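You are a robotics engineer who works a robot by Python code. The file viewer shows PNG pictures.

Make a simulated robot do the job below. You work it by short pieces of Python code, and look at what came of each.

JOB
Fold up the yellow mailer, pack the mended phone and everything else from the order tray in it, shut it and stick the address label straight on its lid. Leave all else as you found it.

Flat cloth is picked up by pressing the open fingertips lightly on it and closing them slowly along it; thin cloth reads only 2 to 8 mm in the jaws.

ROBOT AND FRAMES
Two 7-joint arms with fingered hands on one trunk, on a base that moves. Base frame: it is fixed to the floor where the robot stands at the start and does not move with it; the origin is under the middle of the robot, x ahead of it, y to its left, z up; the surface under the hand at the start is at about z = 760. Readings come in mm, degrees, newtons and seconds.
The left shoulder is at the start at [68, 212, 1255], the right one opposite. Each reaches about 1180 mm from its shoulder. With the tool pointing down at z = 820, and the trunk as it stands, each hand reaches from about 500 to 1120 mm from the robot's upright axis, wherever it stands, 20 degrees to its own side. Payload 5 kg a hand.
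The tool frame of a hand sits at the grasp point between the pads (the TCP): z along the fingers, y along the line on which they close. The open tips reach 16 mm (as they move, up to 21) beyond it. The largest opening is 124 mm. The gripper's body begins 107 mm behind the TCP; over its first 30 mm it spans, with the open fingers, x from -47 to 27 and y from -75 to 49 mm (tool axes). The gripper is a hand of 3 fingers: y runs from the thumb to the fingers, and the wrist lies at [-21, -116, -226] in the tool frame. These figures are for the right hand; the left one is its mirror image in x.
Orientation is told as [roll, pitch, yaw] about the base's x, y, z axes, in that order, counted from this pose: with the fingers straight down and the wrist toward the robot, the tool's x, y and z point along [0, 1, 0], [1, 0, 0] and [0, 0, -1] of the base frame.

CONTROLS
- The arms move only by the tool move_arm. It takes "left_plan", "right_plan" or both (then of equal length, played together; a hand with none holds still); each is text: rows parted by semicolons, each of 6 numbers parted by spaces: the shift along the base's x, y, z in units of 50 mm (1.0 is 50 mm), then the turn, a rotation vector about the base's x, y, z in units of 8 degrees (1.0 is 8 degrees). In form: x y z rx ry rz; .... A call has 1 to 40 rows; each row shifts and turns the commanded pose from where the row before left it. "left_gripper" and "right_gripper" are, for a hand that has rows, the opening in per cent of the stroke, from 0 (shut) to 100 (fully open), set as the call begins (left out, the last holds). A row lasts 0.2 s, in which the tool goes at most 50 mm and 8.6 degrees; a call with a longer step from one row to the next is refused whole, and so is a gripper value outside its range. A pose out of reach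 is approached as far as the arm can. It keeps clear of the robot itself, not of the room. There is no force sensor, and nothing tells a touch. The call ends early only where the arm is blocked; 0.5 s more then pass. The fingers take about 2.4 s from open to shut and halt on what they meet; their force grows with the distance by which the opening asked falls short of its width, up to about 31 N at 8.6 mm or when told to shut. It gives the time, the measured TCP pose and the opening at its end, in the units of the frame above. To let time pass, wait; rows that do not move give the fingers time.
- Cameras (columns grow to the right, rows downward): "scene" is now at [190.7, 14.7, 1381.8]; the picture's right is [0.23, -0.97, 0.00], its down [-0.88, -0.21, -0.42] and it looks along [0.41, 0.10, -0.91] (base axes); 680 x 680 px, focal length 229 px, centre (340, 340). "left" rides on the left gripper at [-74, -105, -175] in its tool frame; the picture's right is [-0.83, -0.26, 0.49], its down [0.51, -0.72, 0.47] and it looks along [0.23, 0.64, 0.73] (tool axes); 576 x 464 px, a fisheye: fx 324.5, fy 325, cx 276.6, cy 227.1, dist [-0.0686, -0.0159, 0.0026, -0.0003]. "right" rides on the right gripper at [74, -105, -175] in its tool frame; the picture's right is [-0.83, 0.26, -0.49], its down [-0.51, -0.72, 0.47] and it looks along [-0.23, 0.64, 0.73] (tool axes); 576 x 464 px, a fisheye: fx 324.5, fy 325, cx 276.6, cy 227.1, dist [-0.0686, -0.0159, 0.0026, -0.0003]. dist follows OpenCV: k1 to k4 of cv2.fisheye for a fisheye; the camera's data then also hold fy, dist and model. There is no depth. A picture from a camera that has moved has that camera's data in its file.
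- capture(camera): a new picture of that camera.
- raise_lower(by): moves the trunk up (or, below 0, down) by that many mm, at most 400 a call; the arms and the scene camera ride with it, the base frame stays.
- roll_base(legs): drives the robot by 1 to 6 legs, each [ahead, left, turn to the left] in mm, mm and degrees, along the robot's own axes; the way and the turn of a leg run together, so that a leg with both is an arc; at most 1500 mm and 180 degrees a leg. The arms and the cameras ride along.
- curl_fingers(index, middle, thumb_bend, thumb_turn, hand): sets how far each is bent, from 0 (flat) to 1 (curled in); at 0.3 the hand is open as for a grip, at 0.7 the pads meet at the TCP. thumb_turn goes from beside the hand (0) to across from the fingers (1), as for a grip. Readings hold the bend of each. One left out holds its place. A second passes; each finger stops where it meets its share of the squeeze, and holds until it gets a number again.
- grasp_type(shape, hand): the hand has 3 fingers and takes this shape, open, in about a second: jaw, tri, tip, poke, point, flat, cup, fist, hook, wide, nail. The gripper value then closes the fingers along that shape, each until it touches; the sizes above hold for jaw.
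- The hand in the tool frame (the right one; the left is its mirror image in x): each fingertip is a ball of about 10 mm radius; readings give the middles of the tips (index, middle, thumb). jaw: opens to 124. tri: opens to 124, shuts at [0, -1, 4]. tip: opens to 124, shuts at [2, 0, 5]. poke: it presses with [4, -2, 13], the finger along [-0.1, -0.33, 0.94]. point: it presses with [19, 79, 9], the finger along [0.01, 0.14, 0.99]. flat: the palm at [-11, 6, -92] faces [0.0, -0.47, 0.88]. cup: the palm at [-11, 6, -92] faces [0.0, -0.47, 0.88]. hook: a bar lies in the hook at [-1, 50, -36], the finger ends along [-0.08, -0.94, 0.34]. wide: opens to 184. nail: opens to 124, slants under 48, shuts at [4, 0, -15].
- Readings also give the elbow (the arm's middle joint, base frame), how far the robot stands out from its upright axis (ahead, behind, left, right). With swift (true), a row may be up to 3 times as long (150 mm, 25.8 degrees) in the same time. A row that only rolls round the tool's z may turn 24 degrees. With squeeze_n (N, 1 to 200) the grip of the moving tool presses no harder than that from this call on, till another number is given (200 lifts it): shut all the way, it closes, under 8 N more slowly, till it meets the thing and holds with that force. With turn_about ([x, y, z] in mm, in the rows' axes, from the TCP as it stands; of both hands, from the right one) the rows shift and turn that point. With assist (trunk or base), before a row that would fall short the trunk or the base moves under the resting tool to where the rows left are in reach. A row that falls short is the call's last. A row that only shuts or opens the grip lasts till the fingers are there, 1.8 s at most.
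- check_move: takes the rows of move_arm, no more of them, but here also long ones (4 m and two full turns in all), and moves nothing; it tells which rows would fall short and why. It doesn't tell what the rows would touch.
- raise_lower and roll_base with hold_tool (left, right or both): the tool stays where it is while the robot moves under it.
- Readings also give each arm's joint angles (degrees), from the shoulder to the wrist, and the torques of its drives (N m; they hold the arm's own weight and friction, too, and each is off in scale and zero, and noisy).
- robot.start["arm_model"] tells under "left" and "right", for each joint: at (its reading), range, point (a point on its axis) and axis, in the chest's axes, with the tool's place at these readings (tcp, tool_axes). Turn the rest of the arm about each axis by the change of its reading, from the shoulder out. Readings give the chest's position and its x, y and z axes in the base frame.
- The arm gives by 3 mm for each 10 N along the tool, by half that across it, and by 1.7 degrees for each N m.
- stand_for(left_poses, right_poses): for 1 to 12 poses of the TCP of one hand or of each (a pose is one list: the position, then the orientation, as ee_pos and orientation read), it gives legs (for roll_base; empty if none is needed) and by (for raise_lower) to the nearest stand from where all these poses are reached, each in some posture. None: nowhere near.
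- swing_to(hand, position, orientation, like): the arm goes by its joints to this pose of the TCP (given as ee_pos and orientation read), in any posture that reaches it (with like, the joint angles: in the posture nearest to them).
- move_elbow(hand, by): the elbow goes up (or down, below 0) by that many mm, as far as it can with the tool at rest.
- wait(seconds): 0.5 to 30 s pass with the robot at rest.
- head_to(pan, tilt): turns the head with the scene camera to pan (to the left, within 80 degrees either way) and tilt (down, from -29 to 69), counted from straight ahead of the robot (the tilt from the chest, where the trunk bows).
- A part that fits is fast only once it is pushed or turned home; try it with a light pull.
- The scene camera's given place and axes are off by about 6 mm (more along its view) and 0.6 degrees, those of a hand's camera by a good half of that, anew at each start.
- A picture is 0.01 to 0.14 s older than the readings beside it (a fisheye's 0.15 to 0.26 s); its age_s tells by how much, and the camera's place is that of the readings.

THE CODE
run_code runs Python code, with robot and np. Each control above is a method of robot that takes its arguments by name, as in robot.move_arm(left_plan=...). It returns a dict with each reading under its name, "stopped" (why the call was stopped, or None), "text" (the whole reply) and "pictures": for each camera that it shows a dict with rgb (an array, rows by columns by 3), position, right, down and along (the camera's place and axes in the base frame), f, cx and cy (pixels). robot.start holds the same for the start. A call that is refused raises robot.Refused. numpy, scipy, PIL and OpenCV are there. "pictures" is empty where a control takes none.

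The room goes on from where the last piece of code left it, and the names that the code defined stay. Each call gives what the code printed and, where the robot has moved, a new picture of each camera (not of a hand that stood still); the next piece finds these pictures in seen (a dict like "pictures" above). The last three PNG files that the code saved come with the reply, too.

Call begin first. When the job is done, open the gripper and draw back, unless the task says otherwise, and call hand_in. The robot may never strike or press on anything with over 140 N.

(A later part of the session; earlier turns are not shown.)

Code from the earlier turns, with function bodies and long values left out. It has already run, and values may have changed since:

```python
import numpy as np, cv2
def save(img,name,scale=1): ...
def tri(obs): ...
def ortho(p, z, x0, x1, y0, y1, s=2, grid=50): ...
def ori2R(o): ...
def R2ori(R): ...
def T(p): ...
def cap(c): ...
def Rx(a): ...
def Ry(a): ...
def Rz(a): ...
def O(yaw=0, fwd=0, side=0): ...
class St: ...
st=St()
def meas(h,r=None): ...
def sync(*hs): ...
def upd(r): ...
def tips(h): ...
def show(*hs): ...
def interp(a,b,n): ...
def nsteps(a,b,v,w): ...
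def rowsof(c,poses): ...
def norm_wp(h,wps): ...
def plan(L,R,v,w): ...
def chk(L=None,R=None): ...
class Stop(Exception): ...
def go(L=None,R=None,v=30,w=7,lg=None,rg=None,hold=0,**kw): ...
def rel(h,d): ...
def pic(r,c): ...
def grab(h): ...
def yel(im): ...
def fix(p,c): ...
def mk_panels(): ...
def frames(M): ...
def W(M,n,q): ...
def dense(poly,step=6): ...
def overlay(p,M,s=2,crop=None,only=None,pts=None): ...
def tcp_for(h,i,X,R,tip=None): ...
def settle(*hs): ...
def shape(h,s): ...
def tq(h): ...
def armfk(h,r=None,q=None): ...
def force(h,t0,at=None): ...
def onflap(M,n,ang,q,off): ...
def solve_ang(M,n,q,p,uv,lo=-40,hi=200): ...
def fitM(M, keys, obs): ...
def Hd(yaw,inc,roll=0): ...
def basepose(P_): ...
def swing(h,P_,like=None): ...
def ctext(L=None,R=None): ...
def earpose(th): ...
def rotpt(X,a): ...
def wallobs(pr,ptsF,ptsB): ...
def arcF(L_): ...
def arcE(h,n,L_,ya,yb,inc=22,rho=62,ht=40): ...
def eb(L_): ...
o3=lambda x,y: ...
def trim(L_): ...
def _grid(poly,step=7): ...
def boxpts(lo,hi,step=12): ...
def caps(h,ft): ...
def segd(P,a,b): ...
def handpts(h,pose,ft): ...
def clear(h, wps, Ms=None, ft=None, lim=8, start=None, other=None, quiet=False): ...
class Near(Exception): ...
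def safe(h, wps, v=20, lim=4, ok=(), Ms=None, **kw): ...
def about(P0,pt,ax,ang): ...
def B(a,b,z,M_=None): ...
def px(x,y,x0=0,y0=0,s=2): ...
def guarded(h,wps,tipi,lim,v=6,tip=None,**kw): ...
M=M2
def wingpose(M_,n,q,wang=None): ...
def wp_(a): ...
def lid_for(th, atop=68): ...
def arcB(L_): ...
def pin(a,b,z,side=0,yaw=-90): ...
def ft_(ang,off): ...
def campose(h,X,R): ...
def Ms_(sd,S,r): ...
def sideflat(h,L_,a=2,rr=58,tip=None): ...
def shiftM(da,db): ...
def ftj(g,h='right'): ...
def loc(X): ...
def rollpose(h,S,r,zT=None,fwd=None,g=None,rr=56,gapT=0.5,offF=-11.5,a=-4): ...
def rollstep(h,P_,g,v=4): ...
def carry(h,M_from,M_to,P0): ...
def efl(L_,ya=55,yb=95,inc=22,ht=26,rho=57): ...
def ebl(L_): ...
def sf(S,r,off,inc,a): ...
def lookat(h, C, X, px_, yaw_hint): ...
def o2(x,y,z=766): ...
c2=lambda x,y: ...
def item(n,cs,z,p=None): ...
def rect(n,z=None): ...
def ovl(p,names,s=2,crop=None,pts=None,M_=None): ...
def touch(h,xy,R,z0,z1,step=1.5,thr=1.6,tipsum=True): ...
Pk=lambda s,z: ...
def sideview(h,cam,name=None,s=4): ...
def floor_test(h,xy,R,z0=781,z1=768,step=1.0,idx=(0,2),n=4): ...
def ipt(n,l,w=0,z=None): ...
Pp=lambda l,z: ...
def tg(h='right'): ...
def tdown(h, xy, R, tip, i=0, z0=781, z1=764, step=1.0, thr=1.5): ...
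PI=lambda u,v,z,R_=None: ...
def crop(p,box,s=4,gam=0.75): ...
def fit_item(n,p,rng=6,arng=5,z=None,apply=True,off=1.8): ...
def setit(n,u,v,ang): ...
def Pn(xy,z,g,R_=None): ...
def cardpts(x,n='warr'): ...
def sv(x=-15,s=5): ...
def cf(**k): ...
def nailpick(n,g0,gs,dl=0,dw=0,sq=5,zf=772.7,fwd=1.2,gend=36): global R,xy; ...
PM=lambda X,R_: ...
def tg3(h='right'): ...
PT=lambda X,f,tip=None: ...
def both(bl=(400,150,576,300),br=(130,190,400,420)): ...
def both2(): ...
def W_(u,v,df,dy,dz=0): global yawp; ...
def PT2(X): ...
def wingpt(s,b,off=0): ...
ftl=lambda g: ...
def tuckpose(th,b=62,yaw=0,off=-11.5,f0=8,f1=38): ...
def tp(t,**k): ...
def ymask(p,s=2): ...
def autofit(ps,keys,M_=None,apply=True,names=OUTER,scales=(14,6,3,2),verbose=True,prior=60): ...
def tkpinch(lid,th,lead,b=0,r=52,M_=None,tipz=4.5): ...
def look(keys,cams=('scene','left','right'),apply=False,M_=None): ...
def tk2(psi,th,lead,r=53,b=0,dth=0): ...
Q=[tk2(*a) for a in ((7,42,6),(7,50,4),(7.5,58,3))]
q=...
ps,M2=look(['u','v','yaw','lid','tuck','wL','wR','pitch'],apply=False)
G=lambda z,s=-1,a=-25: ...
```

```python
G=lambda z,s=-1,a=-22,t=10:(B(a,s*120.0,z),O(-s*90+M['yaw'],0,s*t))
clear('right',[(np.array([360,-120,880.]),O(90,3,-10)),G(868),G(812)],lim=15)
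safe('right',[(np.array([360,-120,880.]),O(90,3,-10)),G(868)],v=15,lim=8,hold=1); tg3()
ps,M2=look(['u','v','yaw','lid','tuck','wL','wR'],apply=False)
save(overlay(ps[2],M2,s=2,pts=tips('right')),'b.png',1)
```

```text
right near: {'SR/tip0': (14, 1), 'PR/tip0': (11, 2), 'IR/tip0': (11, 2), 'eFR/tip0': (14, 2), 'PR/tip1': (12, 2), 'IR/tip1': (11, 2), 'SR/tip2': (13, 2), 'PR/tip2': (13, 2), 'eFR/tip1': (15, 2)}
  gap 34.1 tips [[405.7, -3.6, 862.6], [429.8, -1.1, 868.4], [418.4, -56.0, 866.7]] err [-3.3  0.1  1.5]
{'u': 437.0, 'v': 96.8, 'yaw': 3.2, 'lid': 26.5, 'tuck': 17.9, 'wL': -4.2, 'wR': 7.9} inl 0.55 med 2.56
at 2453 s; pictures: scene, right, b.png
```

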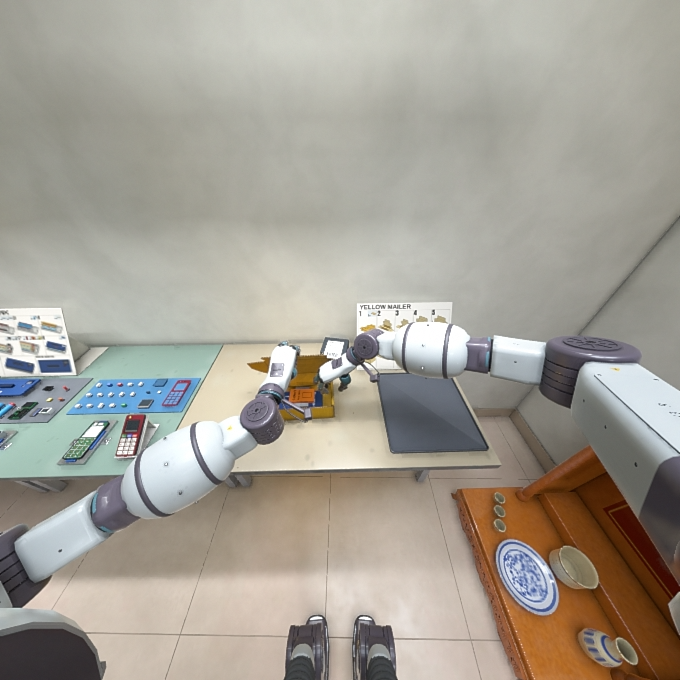

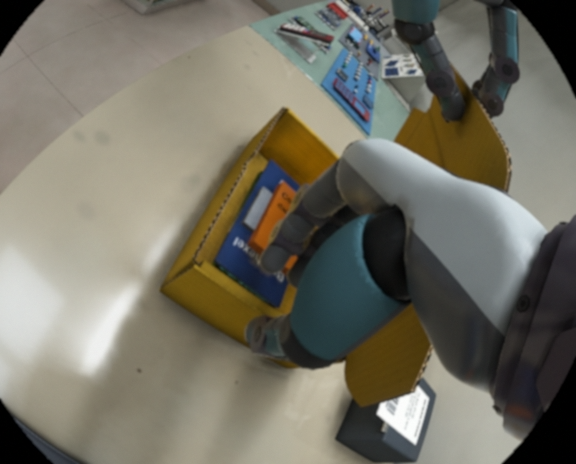

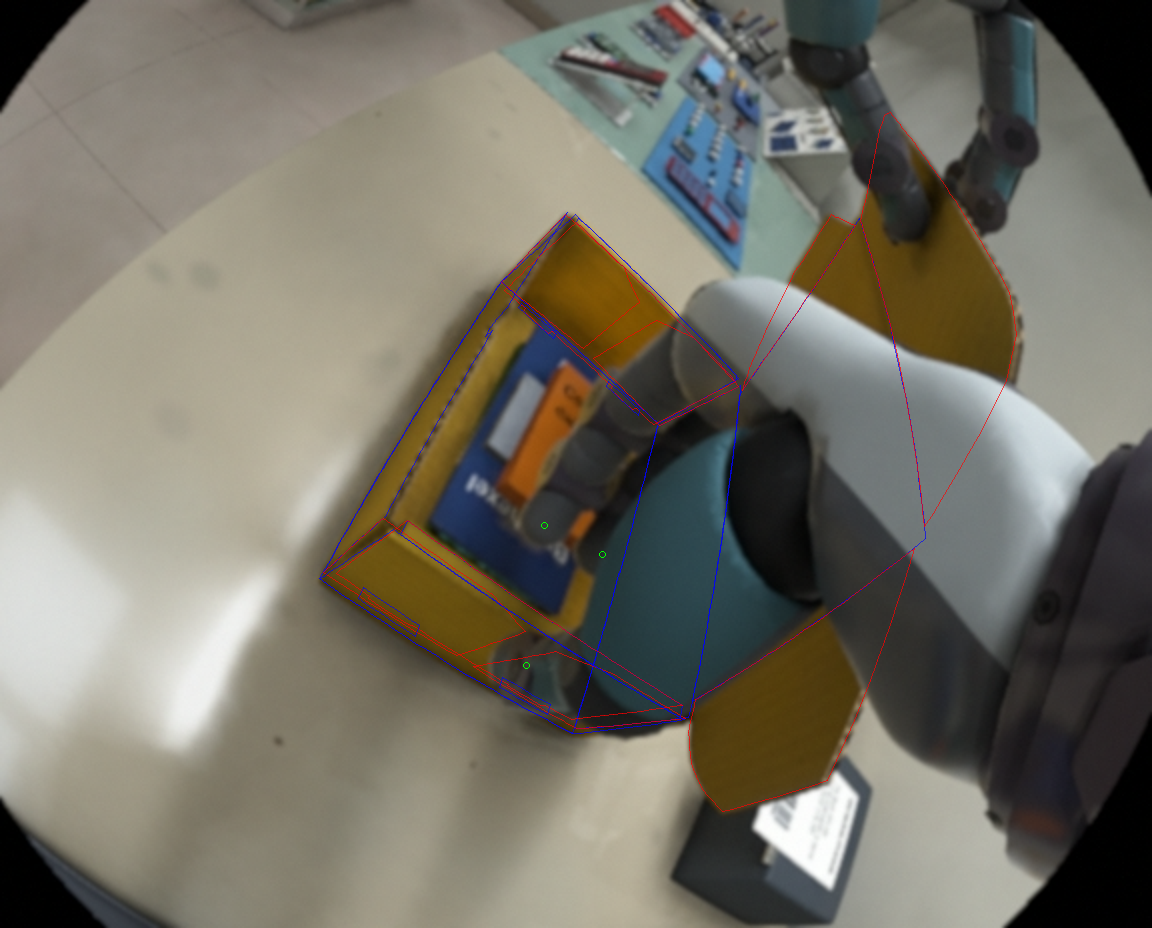

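```python
M.update(u=435,v=95.5,yaw=3.5,lid=26.3,tuck=17.8,wR=7)
go(R=G(812),v=7,hold=1); tg3()
go(R=rel('right',[0,0,0]),rg=0,squeeze_n=200,hold=7); tg3()
go(R=rel('right',[0,0,-3.5]),v=1.5,hold=1); tg3()
ps,M2=look(['u','v','yaw','lid','tuck','wL','wR'],apply=False)
save(overlay(ps[2],M2,s=2,pts=tips('right')),'b.png',1)
```

```text
gap 34.1 tips [[409.2, -0.9, 807.7], [433.4, 1.3, 813.5], [421.1, -53.4, 812.0]] err [-1.6  0.1  2.7]
  gap 9.0 tips [[410.9, -9.5, 810.3], [433.5, -7.3, 814.2], [420.5, -32.9, 811.9]] err [-1.4  0.   3. ]
  gap 9.2 tips [[410.6, -9.9, 809.8], [433.3, -7.7, 813.6], [419.5, -33.6, 812.6]] err [-1.6 -0.4  5.9]
{'u': 437.6, 'v': 100.0, 'yaw': 4.4, 'lid': 27.3, 'tuck': 15.5, 'wL': -3.9, 'wR': 11.2} inl 0.58 med 2.24
at 2460 s; pictures: scene, right, b.png
```

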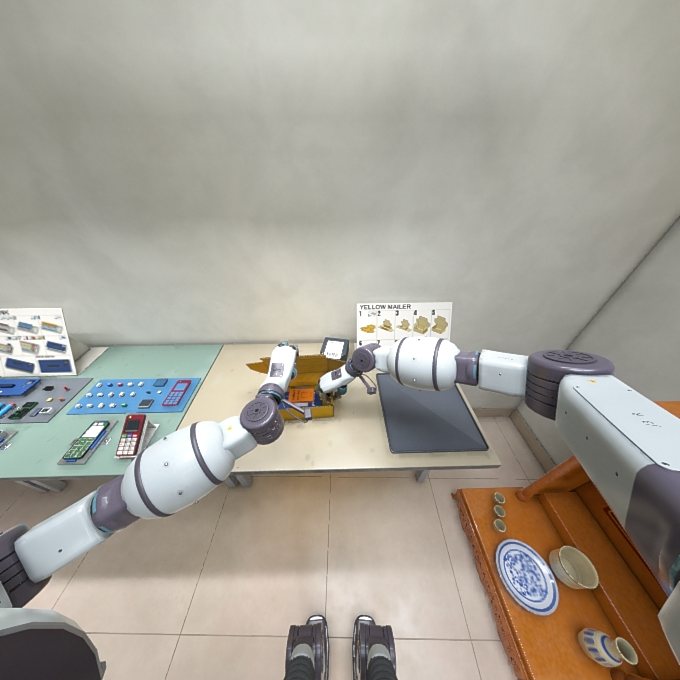

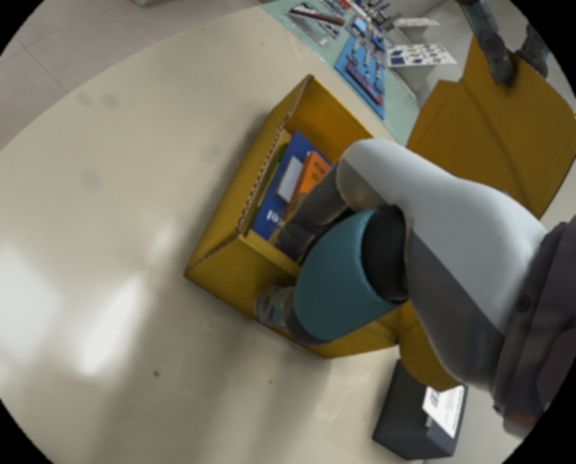

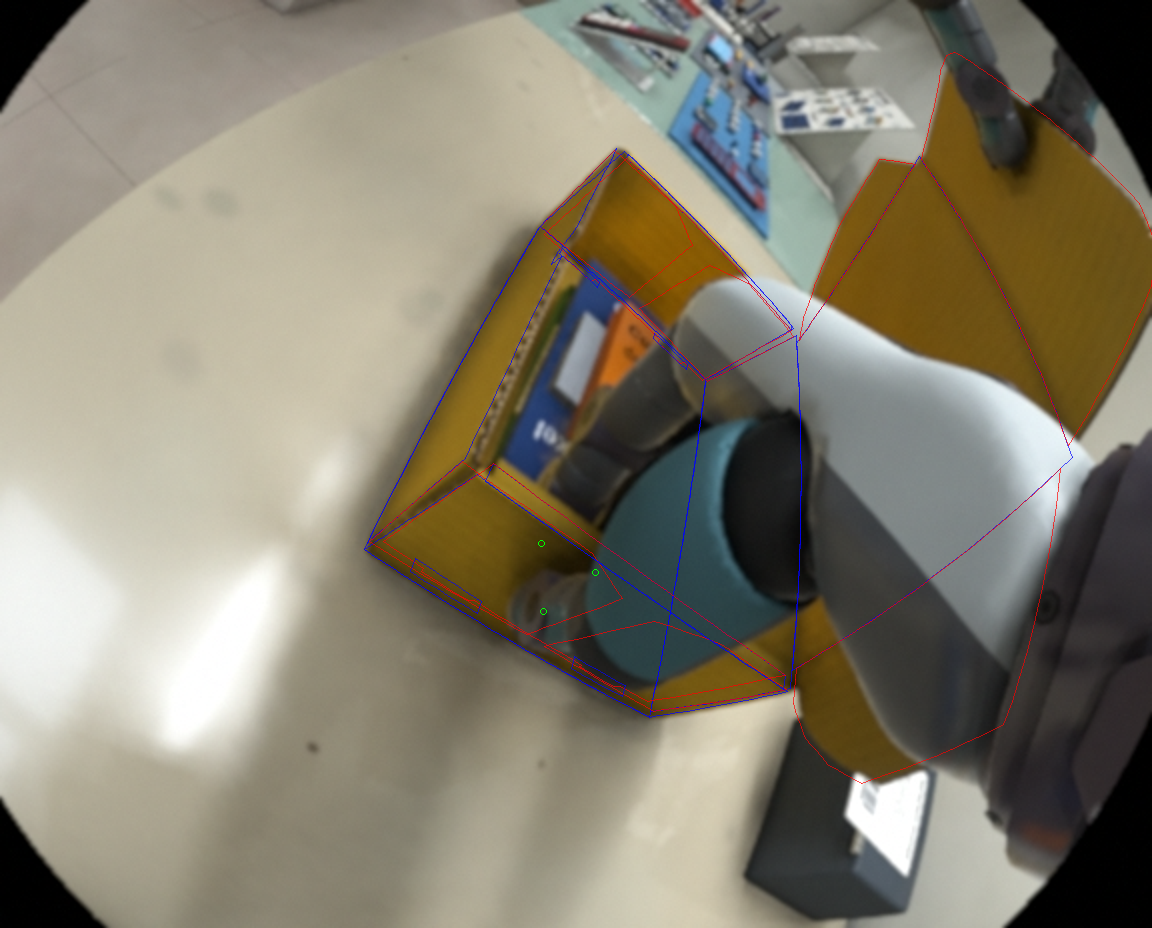

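```python
M.update(u=437,v=99.5,yaw=4.0,lid=27,tuck=16.5,wR=10)
print(loc(tips('left')[0]),loc(tips('left')[1]),loc(tips('left')[2]), R2ori(st.cmd['left'][1]))
q=tk2(27.5,17,18,r=57,b=-3); print(q[0][0],st.cmd['left'][0], q[1]['lid'])
Q=[tk2(*a,r=57,b=-3) for a in ((24,27,14),(19,36,10),(14,45,8),(11,53,6),(9,60,5))]
for q in Q:
    go(L=q[0],v=3.5,w=2.5,hold=0); tg3('left')
go(L=rel('left',[0,0,0]),hold=1)
ps,M2=look(['u','v','yaw','lid','tuck'],M_=dict(Q[-1][1],tuck=48)); tg3()
save(overlay(ps[2],M2,s=2,pts=tips('left')),'b.png',1)
```

```text
[ -5.   -7.5 266.9] [ -3.9  17.6 265.6] [-15.9   2.7 253.8] [ -0.  -54.7  -1.6]
[ 420.4   95.3 1027.9] [ 424.    95.7 1028.7] 25.941213562608425
  gap 0.2 tips [[440.5, 92.4, 1033.2], [439.3, 115.7, 1032.0], [428.7, 100.7, 1019.5]] err [ 0.1  0.6 -1.4]
  gap 0.2 tips [[458.0, 93.7, 1038.5], [456.9, 117.0, 1037.3], [445.3, 101.5, 1025.5]] err [-0.4  0.6  0.7]
  gap 0.3 tips [[476.3, 94.9, 1040.8], [476.1, 116.4, 1039.8], [465.5, 102.4, 1028.7]] err [-0.2  0.5  2.2]
  gap 0.3 tips [[487.1, 97.7, 1039.2], [486.9, 119.2, 1038.2], [475.9, 104.3, 1026.1]] err [-0.3  2.6  2.9]
  gap 0.3 tips [[493.4, 96.2, 1034.0], [493.3, 117.5, 1033.0], [482.8, 103.8, 1021.1]] err [-0.5  0.9  1.8]
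{'u': 437.4, 'v': 100.5, 'yaw': 4.3, 'lid': 1.2, 'tuck': 51.8} inl 0.54 med 2.51
  gap 9.4 tips [[410.4, -10.0, 809.7], [433.0, -7.8, 813.6], [419.0, -32.7, 811.3]] err [-1.9 -0.6  5.9]
at 2466 s; pictures: scene, left, b.png
```

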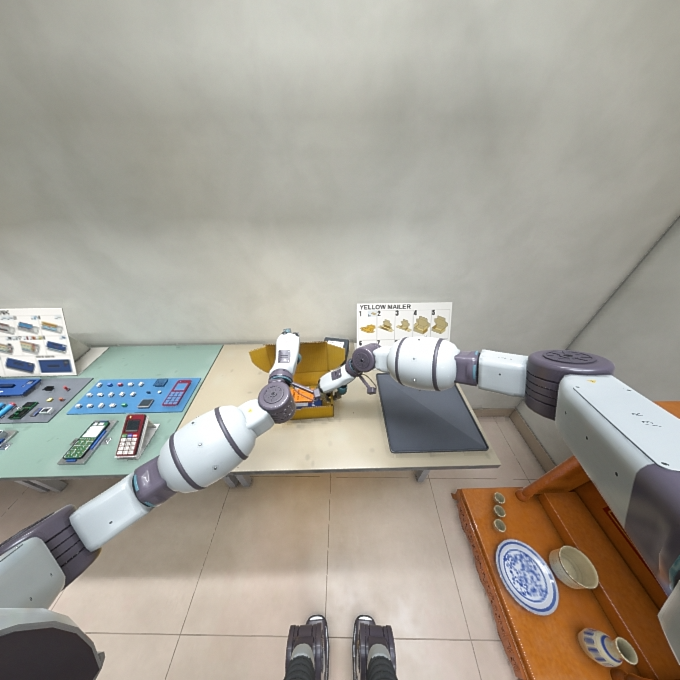

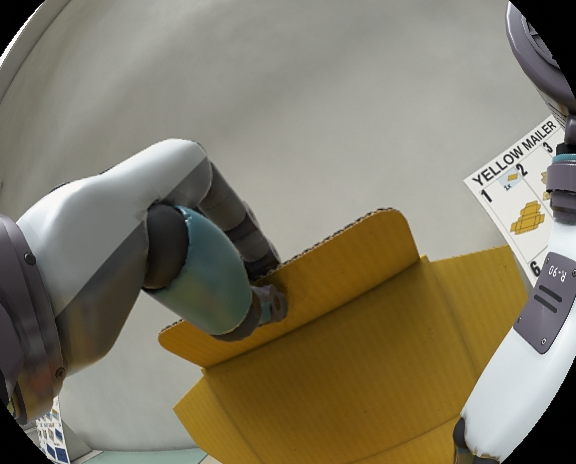

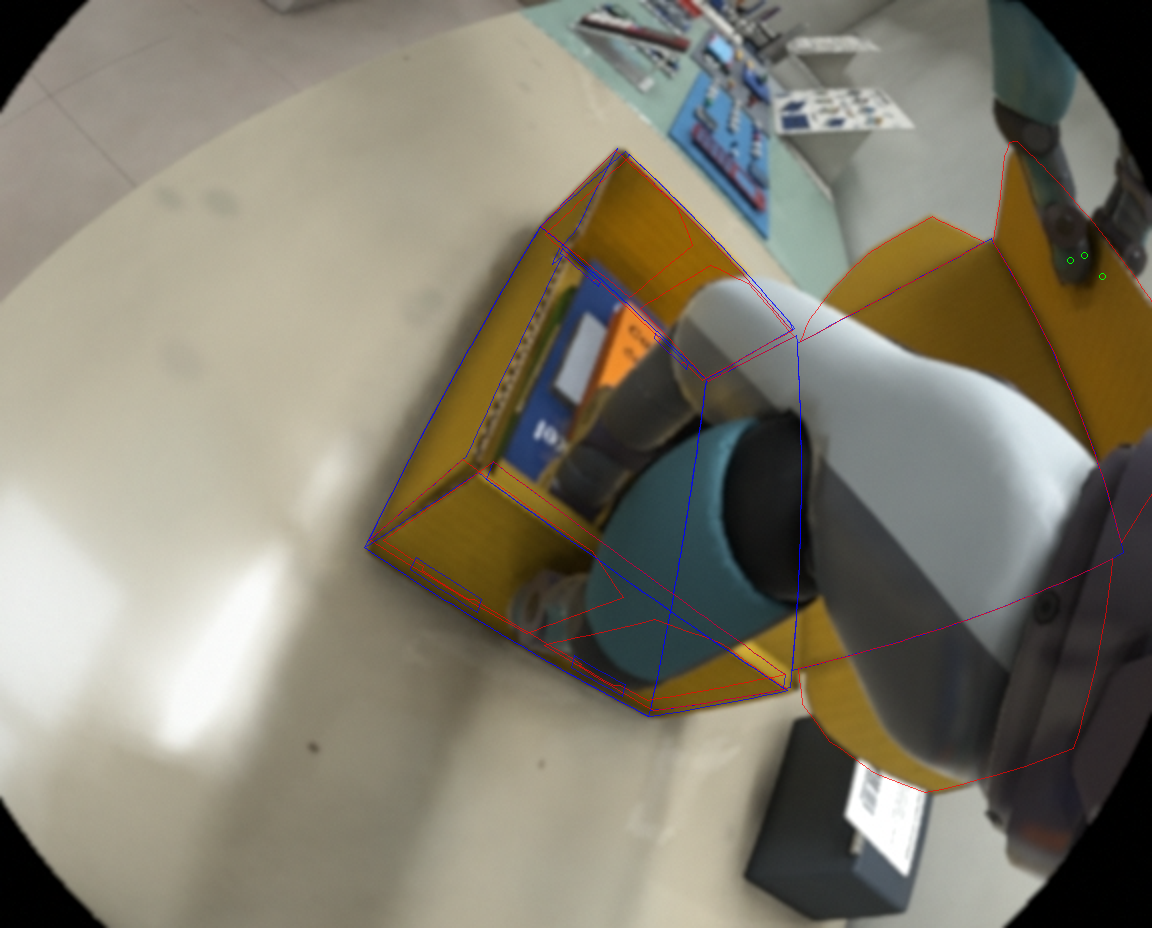

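```python
Q=[tk2(*a,r=57,b=-3) for a in ((10,70,4),(11,80,3),(12.5,90,1),(14,100,-1),(15,106,-3))]
clear('left',[q[0] for q in Q],Ms=[q[1] for q in Q],lim=25); ctext(L=[q[0] for q in Q])
out=clear('left',[q[0] for q in Q],Ms=[q[1] for q in Q],lim=8,quiet=True); assert all(k[0]=='tuck' for k in out),out
go(L=[q[0] for q in Q],v=3.5,w=2.5,hold=5); tg3('left')
ps,M2=look(['lid','tuck'],M_=dict(Q[-1][1],tuck=100)); save(overlay(ps[2],M2,s=2,pts=tips('left')),'a.png',1)
Q=[tk2(*a,r=57,b=-3) for a in ((14,95,3),(13.5,85,6),(13,76,8))]
go(L=[q[0] for q in Q],v=3.5,w=2.5,hold=1); tg3('left')
go(L=rel('left',[0,0,0]),lg=45,hold=7)
ps,M2=look(['lid','tuck','wL'],M_=dict(Q[-1][1],tuck=70)); save(overlay(ps[2],M2,s=2,pts=tips('left')),'b.png',1)
```

```text
left near: {'tuck/f0': (3, 0), 'tuck/tip0': (-4, 0), 'tuck/f1': (9, 0), 'tuck/tip1': (-4, 4), 'tuck/th': (5, 4), 'tuck/tip2': (-1, 4), 'F/cam': (21, 4)}
every row is in reach
  gap 0.0 tips [[482.9, 97.1, 989.2], [483.1, 118.7, 990.4], [484.3, 104.2, 972.1]] err [3.2 1.7 0.6]
{'lid': 1.1, 'tuck': 112.2} inl 0.63 med 2.05
  gap 0.0 tips [[483.0, 95.6, 1015.5], [483.6, 117.3, 1016.1], [479.1, 102.4, 998.7]] err [ 2.6  0.2 -1.9]
{'lid': 0.8, 'tuck': 75.4, 'wL': -6.7} inl 0.59 med 2.18
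at 2477 s; pictures: scene, left, a.png, b.png
```

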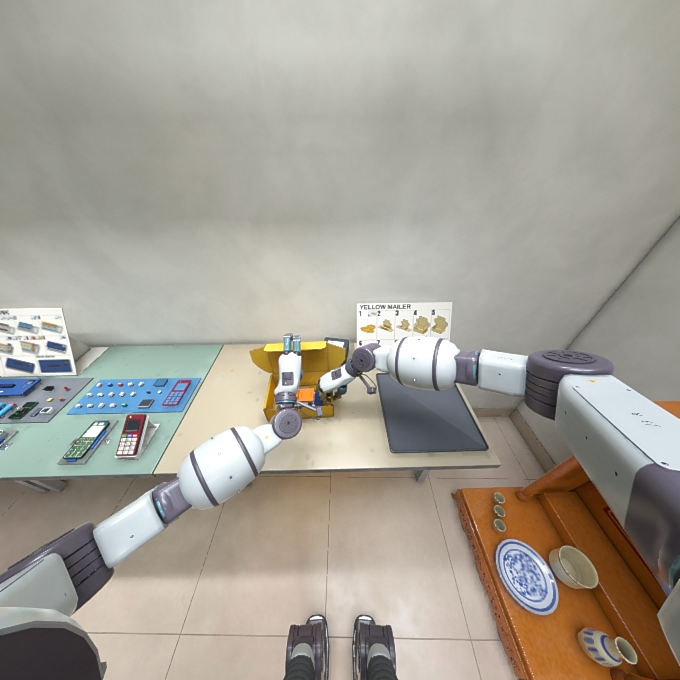

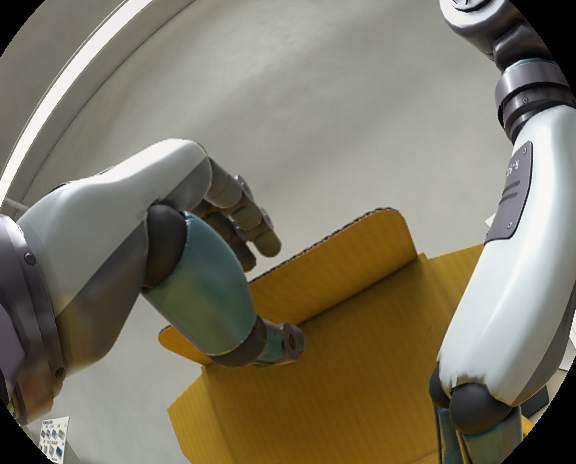

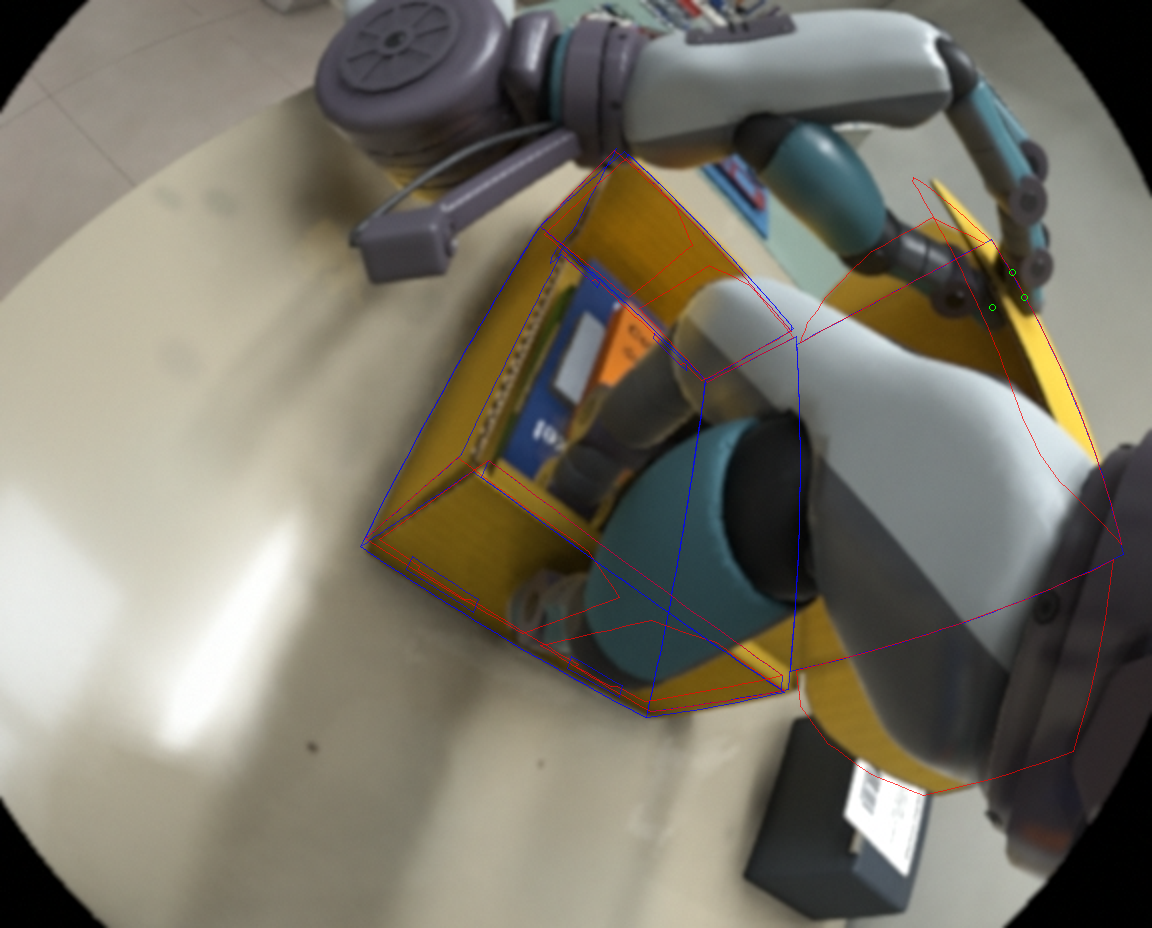

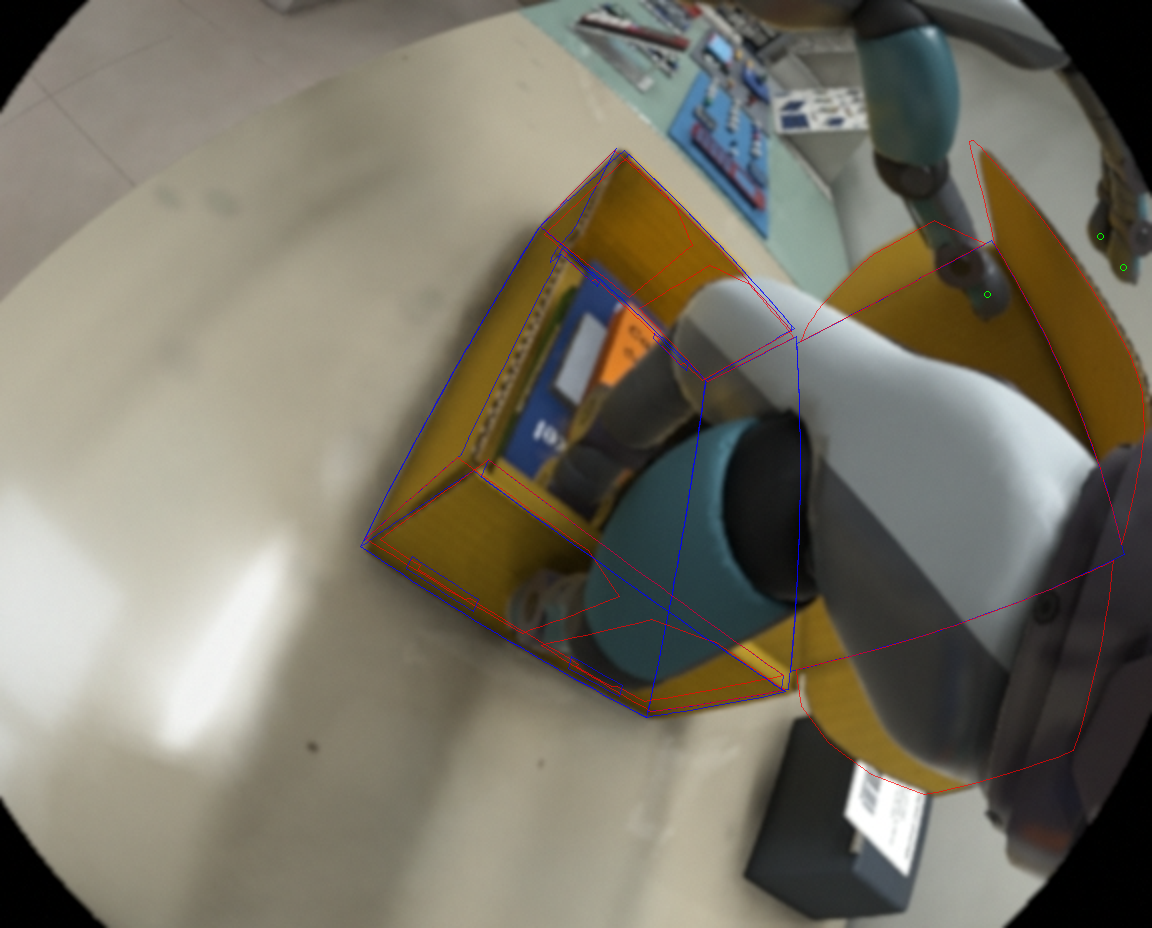

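```python
M.update(u=437.3,v=100.3,yaw=4.2,lid=0.8,tuck=73,wL=-5)
fL=np.array(st.r['left_fingertips']); tipL=(fL[0]+fL[1])/2
def tpress(th,off=-12,f=35,b=5,r0=61):
    r=r0-np.radians(th-73)*10; R_=O(M['yaw'],f); X=onflap(M,'tuck',th,(310.5+r,b),off)
    return (X-R_@tipL,R_)
c=st.cmd['left']; w1=(c[0]-c[1][:,2]*45,c[1]); Pa=tpress(73,off=-30); w2=(Pa[0]+[-35,0,15],O(M['yaw'],45))
clear('left',[w1,w2,Pa],lim=15)
ths=list(range(73,140,6))
clear('left',[tpress(t) for t in ths],Ms=[dict(M,tuck=t) for t in ths],lim=20)
safe('left',[w1,w2,Pa],v=12,w=5,lim=4,hold=1); tg3('left')
ps,M2=look(['lid','tuck','wL'],M_=M); save(overlay(ps[1],M2,s=2),'c.png',1)
go(L=[tpress(t) for t in (73,80,88,96,104,112,120,128,134)],v=4,hold=8); tg3('left')
ps,M2=look(['lid','tuck'],M_=dict(M,tuck=132)); save(overlay(ps[2],M2,s=2,pts=tips('left')),'a.png',1)
go(L=[tpress(t) for t in (128,120,112,104,96,88)],v=3,hold=3)
ps,M2=look(['lid','tuck'],M_=dict(M,tuck=100)); save(overlay(ps[2],M2,s=2,pts=tips('left')),'b.png',1)
```

```text
left near: {}
left near: {'tuck/f0': (14, 11), 'tuck/tip0': (0, 5), 'tuck/tip1': (1, 0), 'tuck/f1': (14, 11)}
  gap 56.5 tips [[482.4, 96.6, 1037.4], [480.2, 120.8, 1039.3], [417.6, 100.4, 995.5]] err [ 2.6  0.3 -3.7]
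{'lid': 1.3, 'tuck': 74.6, 'wL': -7.2} inl 0.65 med 1.76
  gap 56.5 tips [[483.1, 97.2, 967.8], [481.5, 121.1, 968.6], [418.6, 100.9, 925.6]] err [ 1.2  0.7 -0.5]
{'lid': -0.5, 'tuck': 147.3} inl 0.62 med 1.74
{'lid': -0.7, 'tuck': 141.3} inl 0.58 med 2.14
at 2491 s; pictures: scene, left, c.png, a.png, b.png
```

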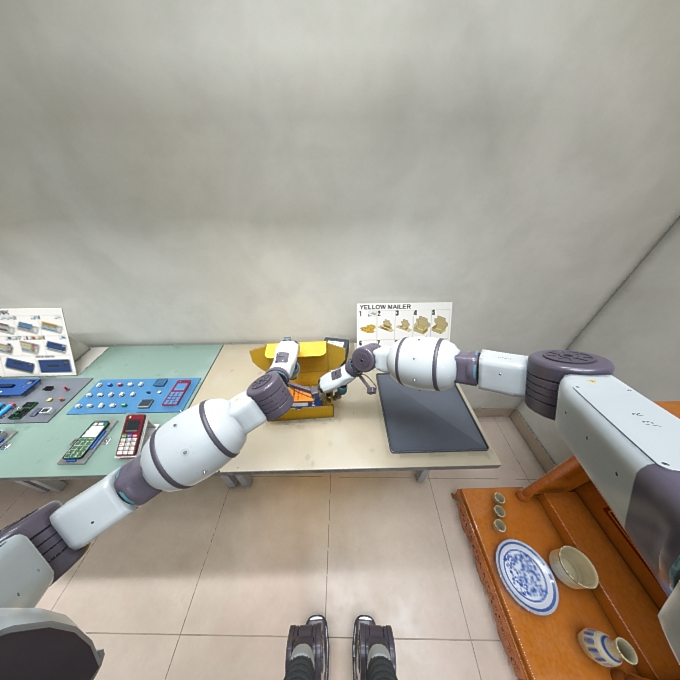

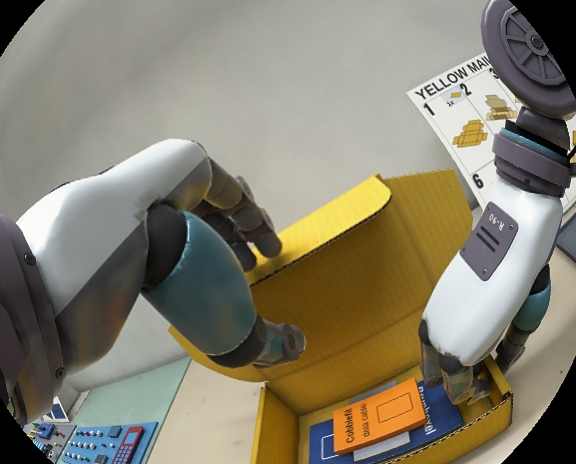

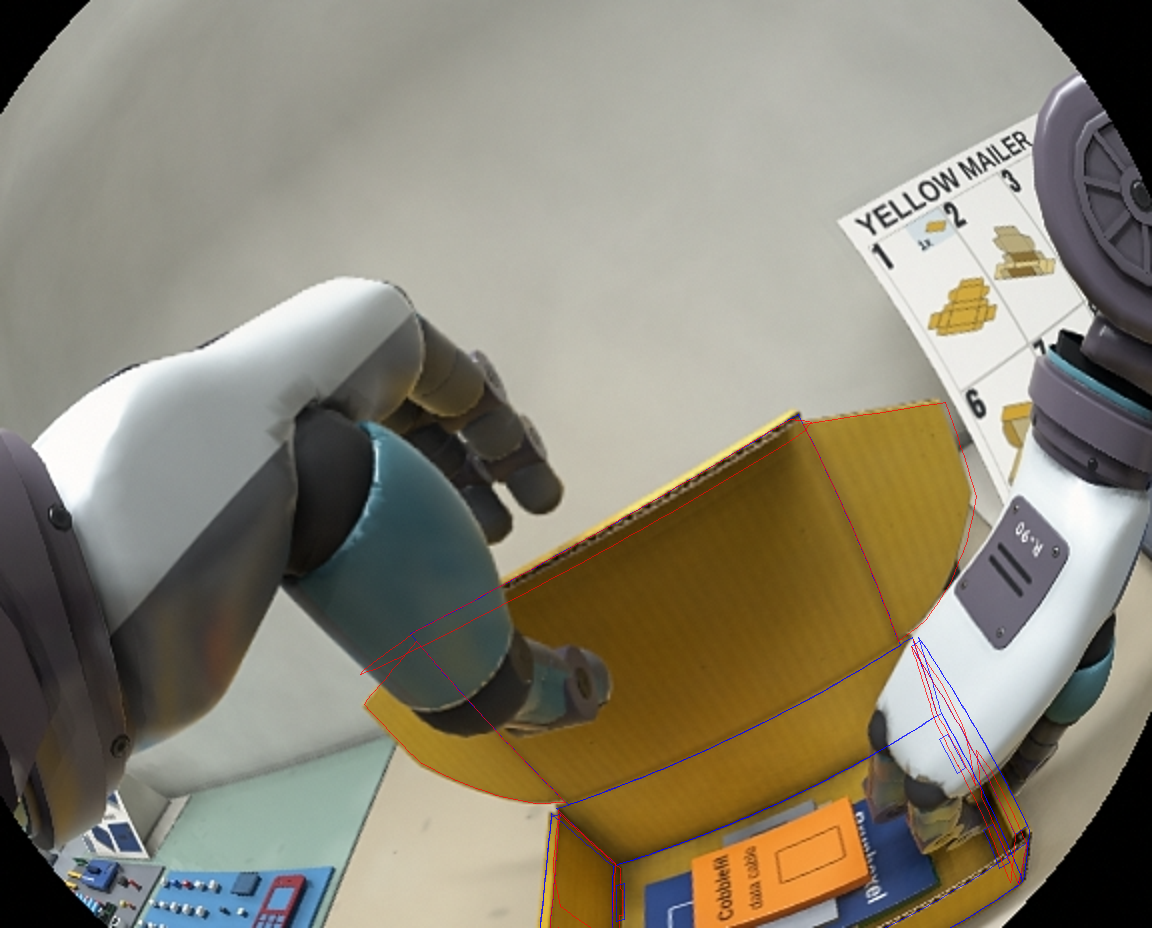

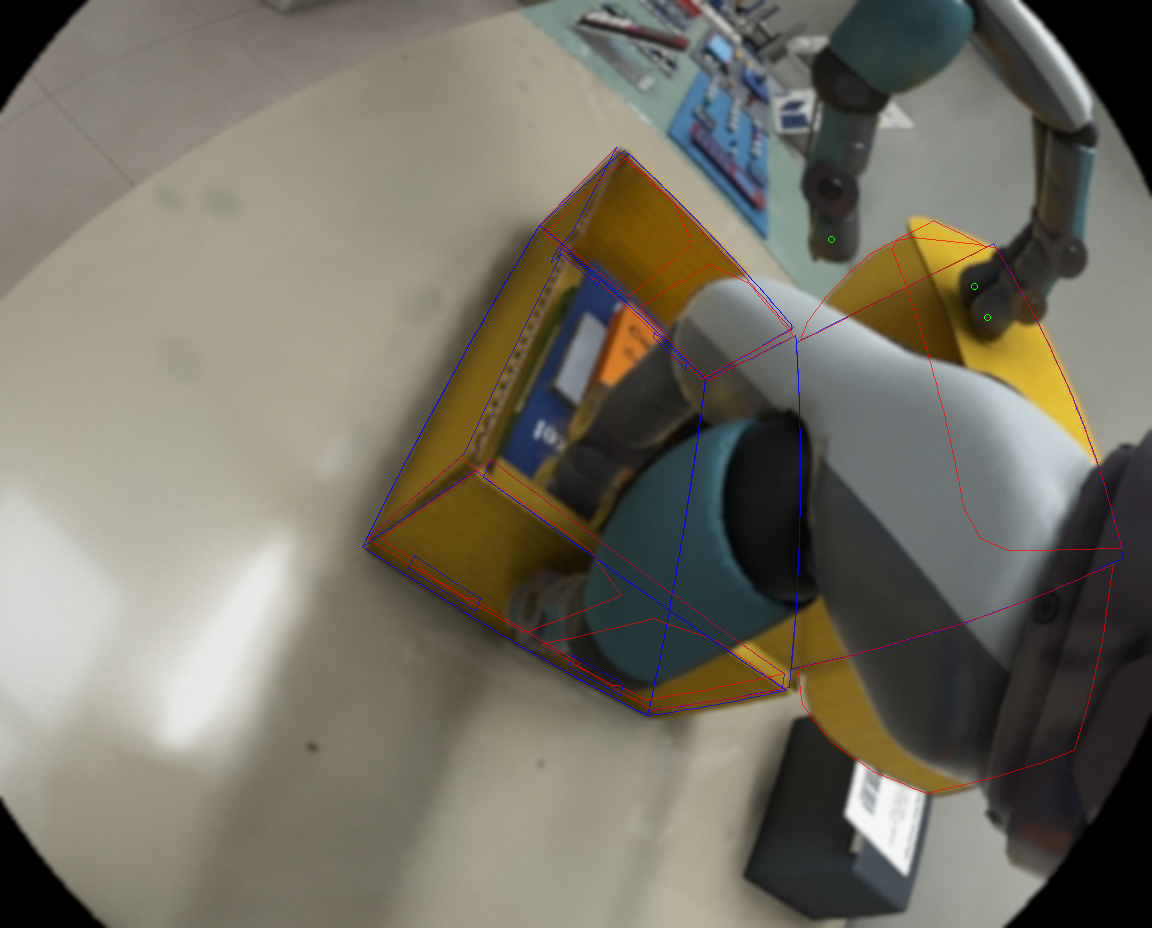

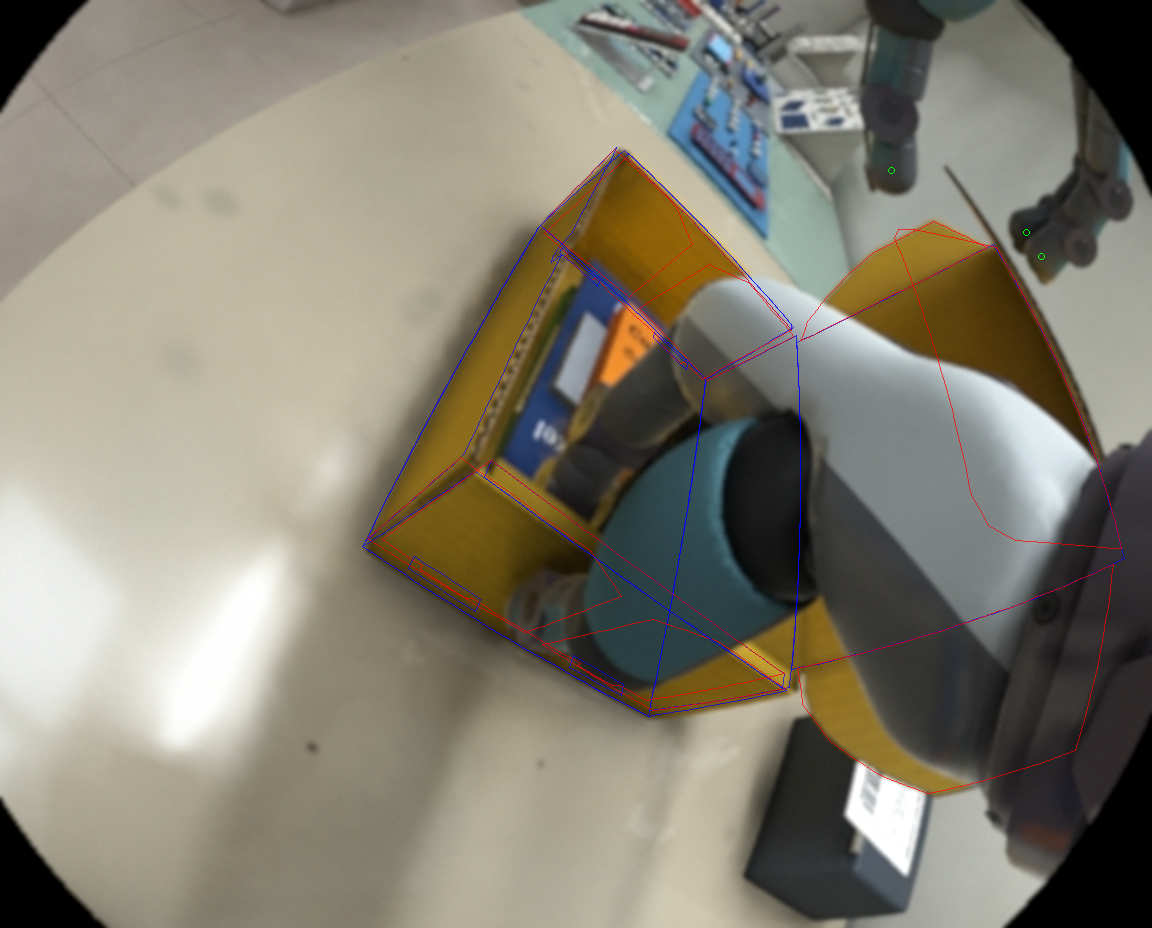

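```python
M['lid']=-0.6
print(solve_ang(M,'tuck',(382,97),ps[2],px(946,167)), solve_ang(M,'tuck',(382,97),ps[2],px(909,220)))
M['tuck']=97
save(overlay(ps[1],M,s=4,crop=(230,140,480,330)),'a.png',1)
save(overlay(ps[2],M,s=5,crop=(420,50,576,260)),'b.png',1)
```

```text
(np.float64(96.0), np.float64(4.4)) (np.float64(133.0), np.float64(4.8))
at 2491 s; pictures: a.png, b.png
```

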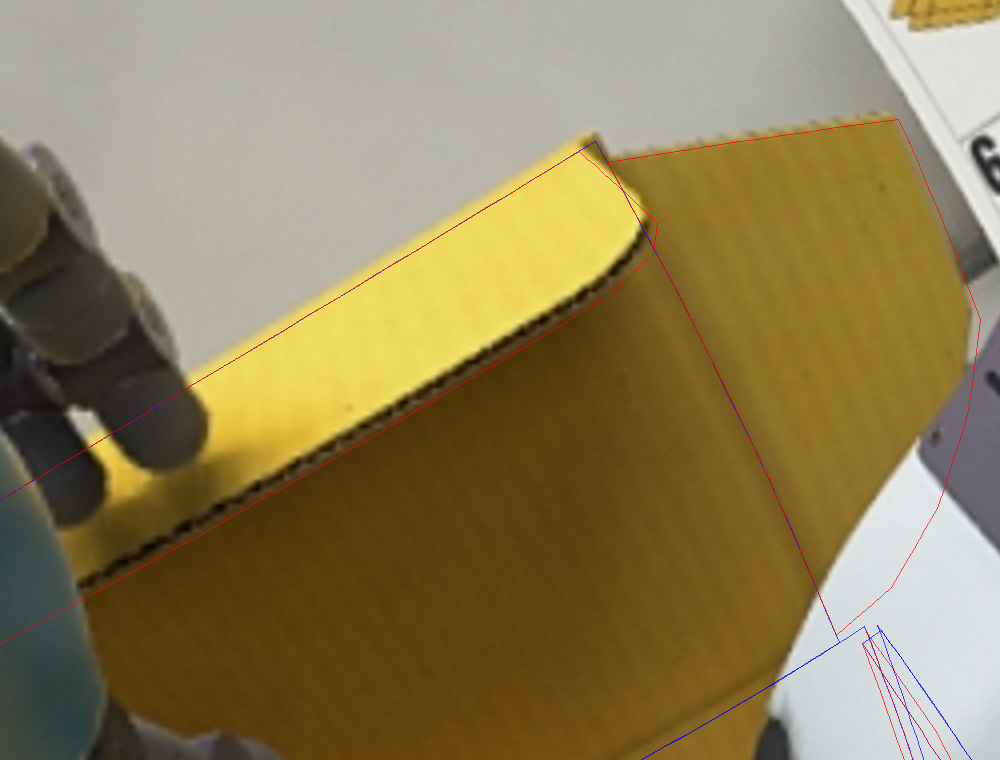

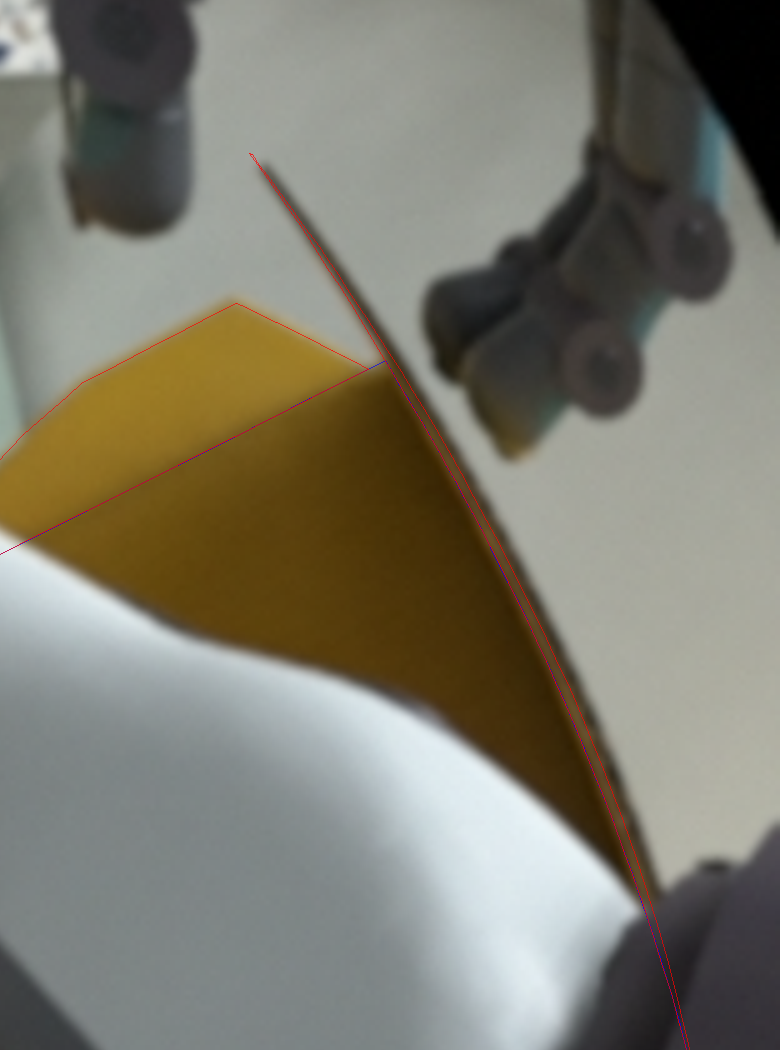

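```python
M['lid']=0.3
go(L=[tpress(t) for t in (96,104,112,120,128,135,141)],v=4,hold=8); tg3('left')
go(L=[tpress(t) for t in (135,128,120,112,104,96,90)],v=3,hold=3)
M['lid']=-0.6; M['tuck']=104
ps=[cap(c) for c in ('scene','left','right')]
save(overlay(ps[1],M,s=4,crop=(230,140,480,330)),'a.png',1)
save(overlay(ps[2],M,s=5,crop=(420,50,576,260)),'b.png',1)
```

```text
gap 56.3 tips [[487.5, 98.4, 962.6], [487.2, 121.4, 963.6], [424.2, 101.2, 920.8]] err [ 1.7  0.5 -1.2]
at 2500 s; pictures: scene, a.png, b.png
```

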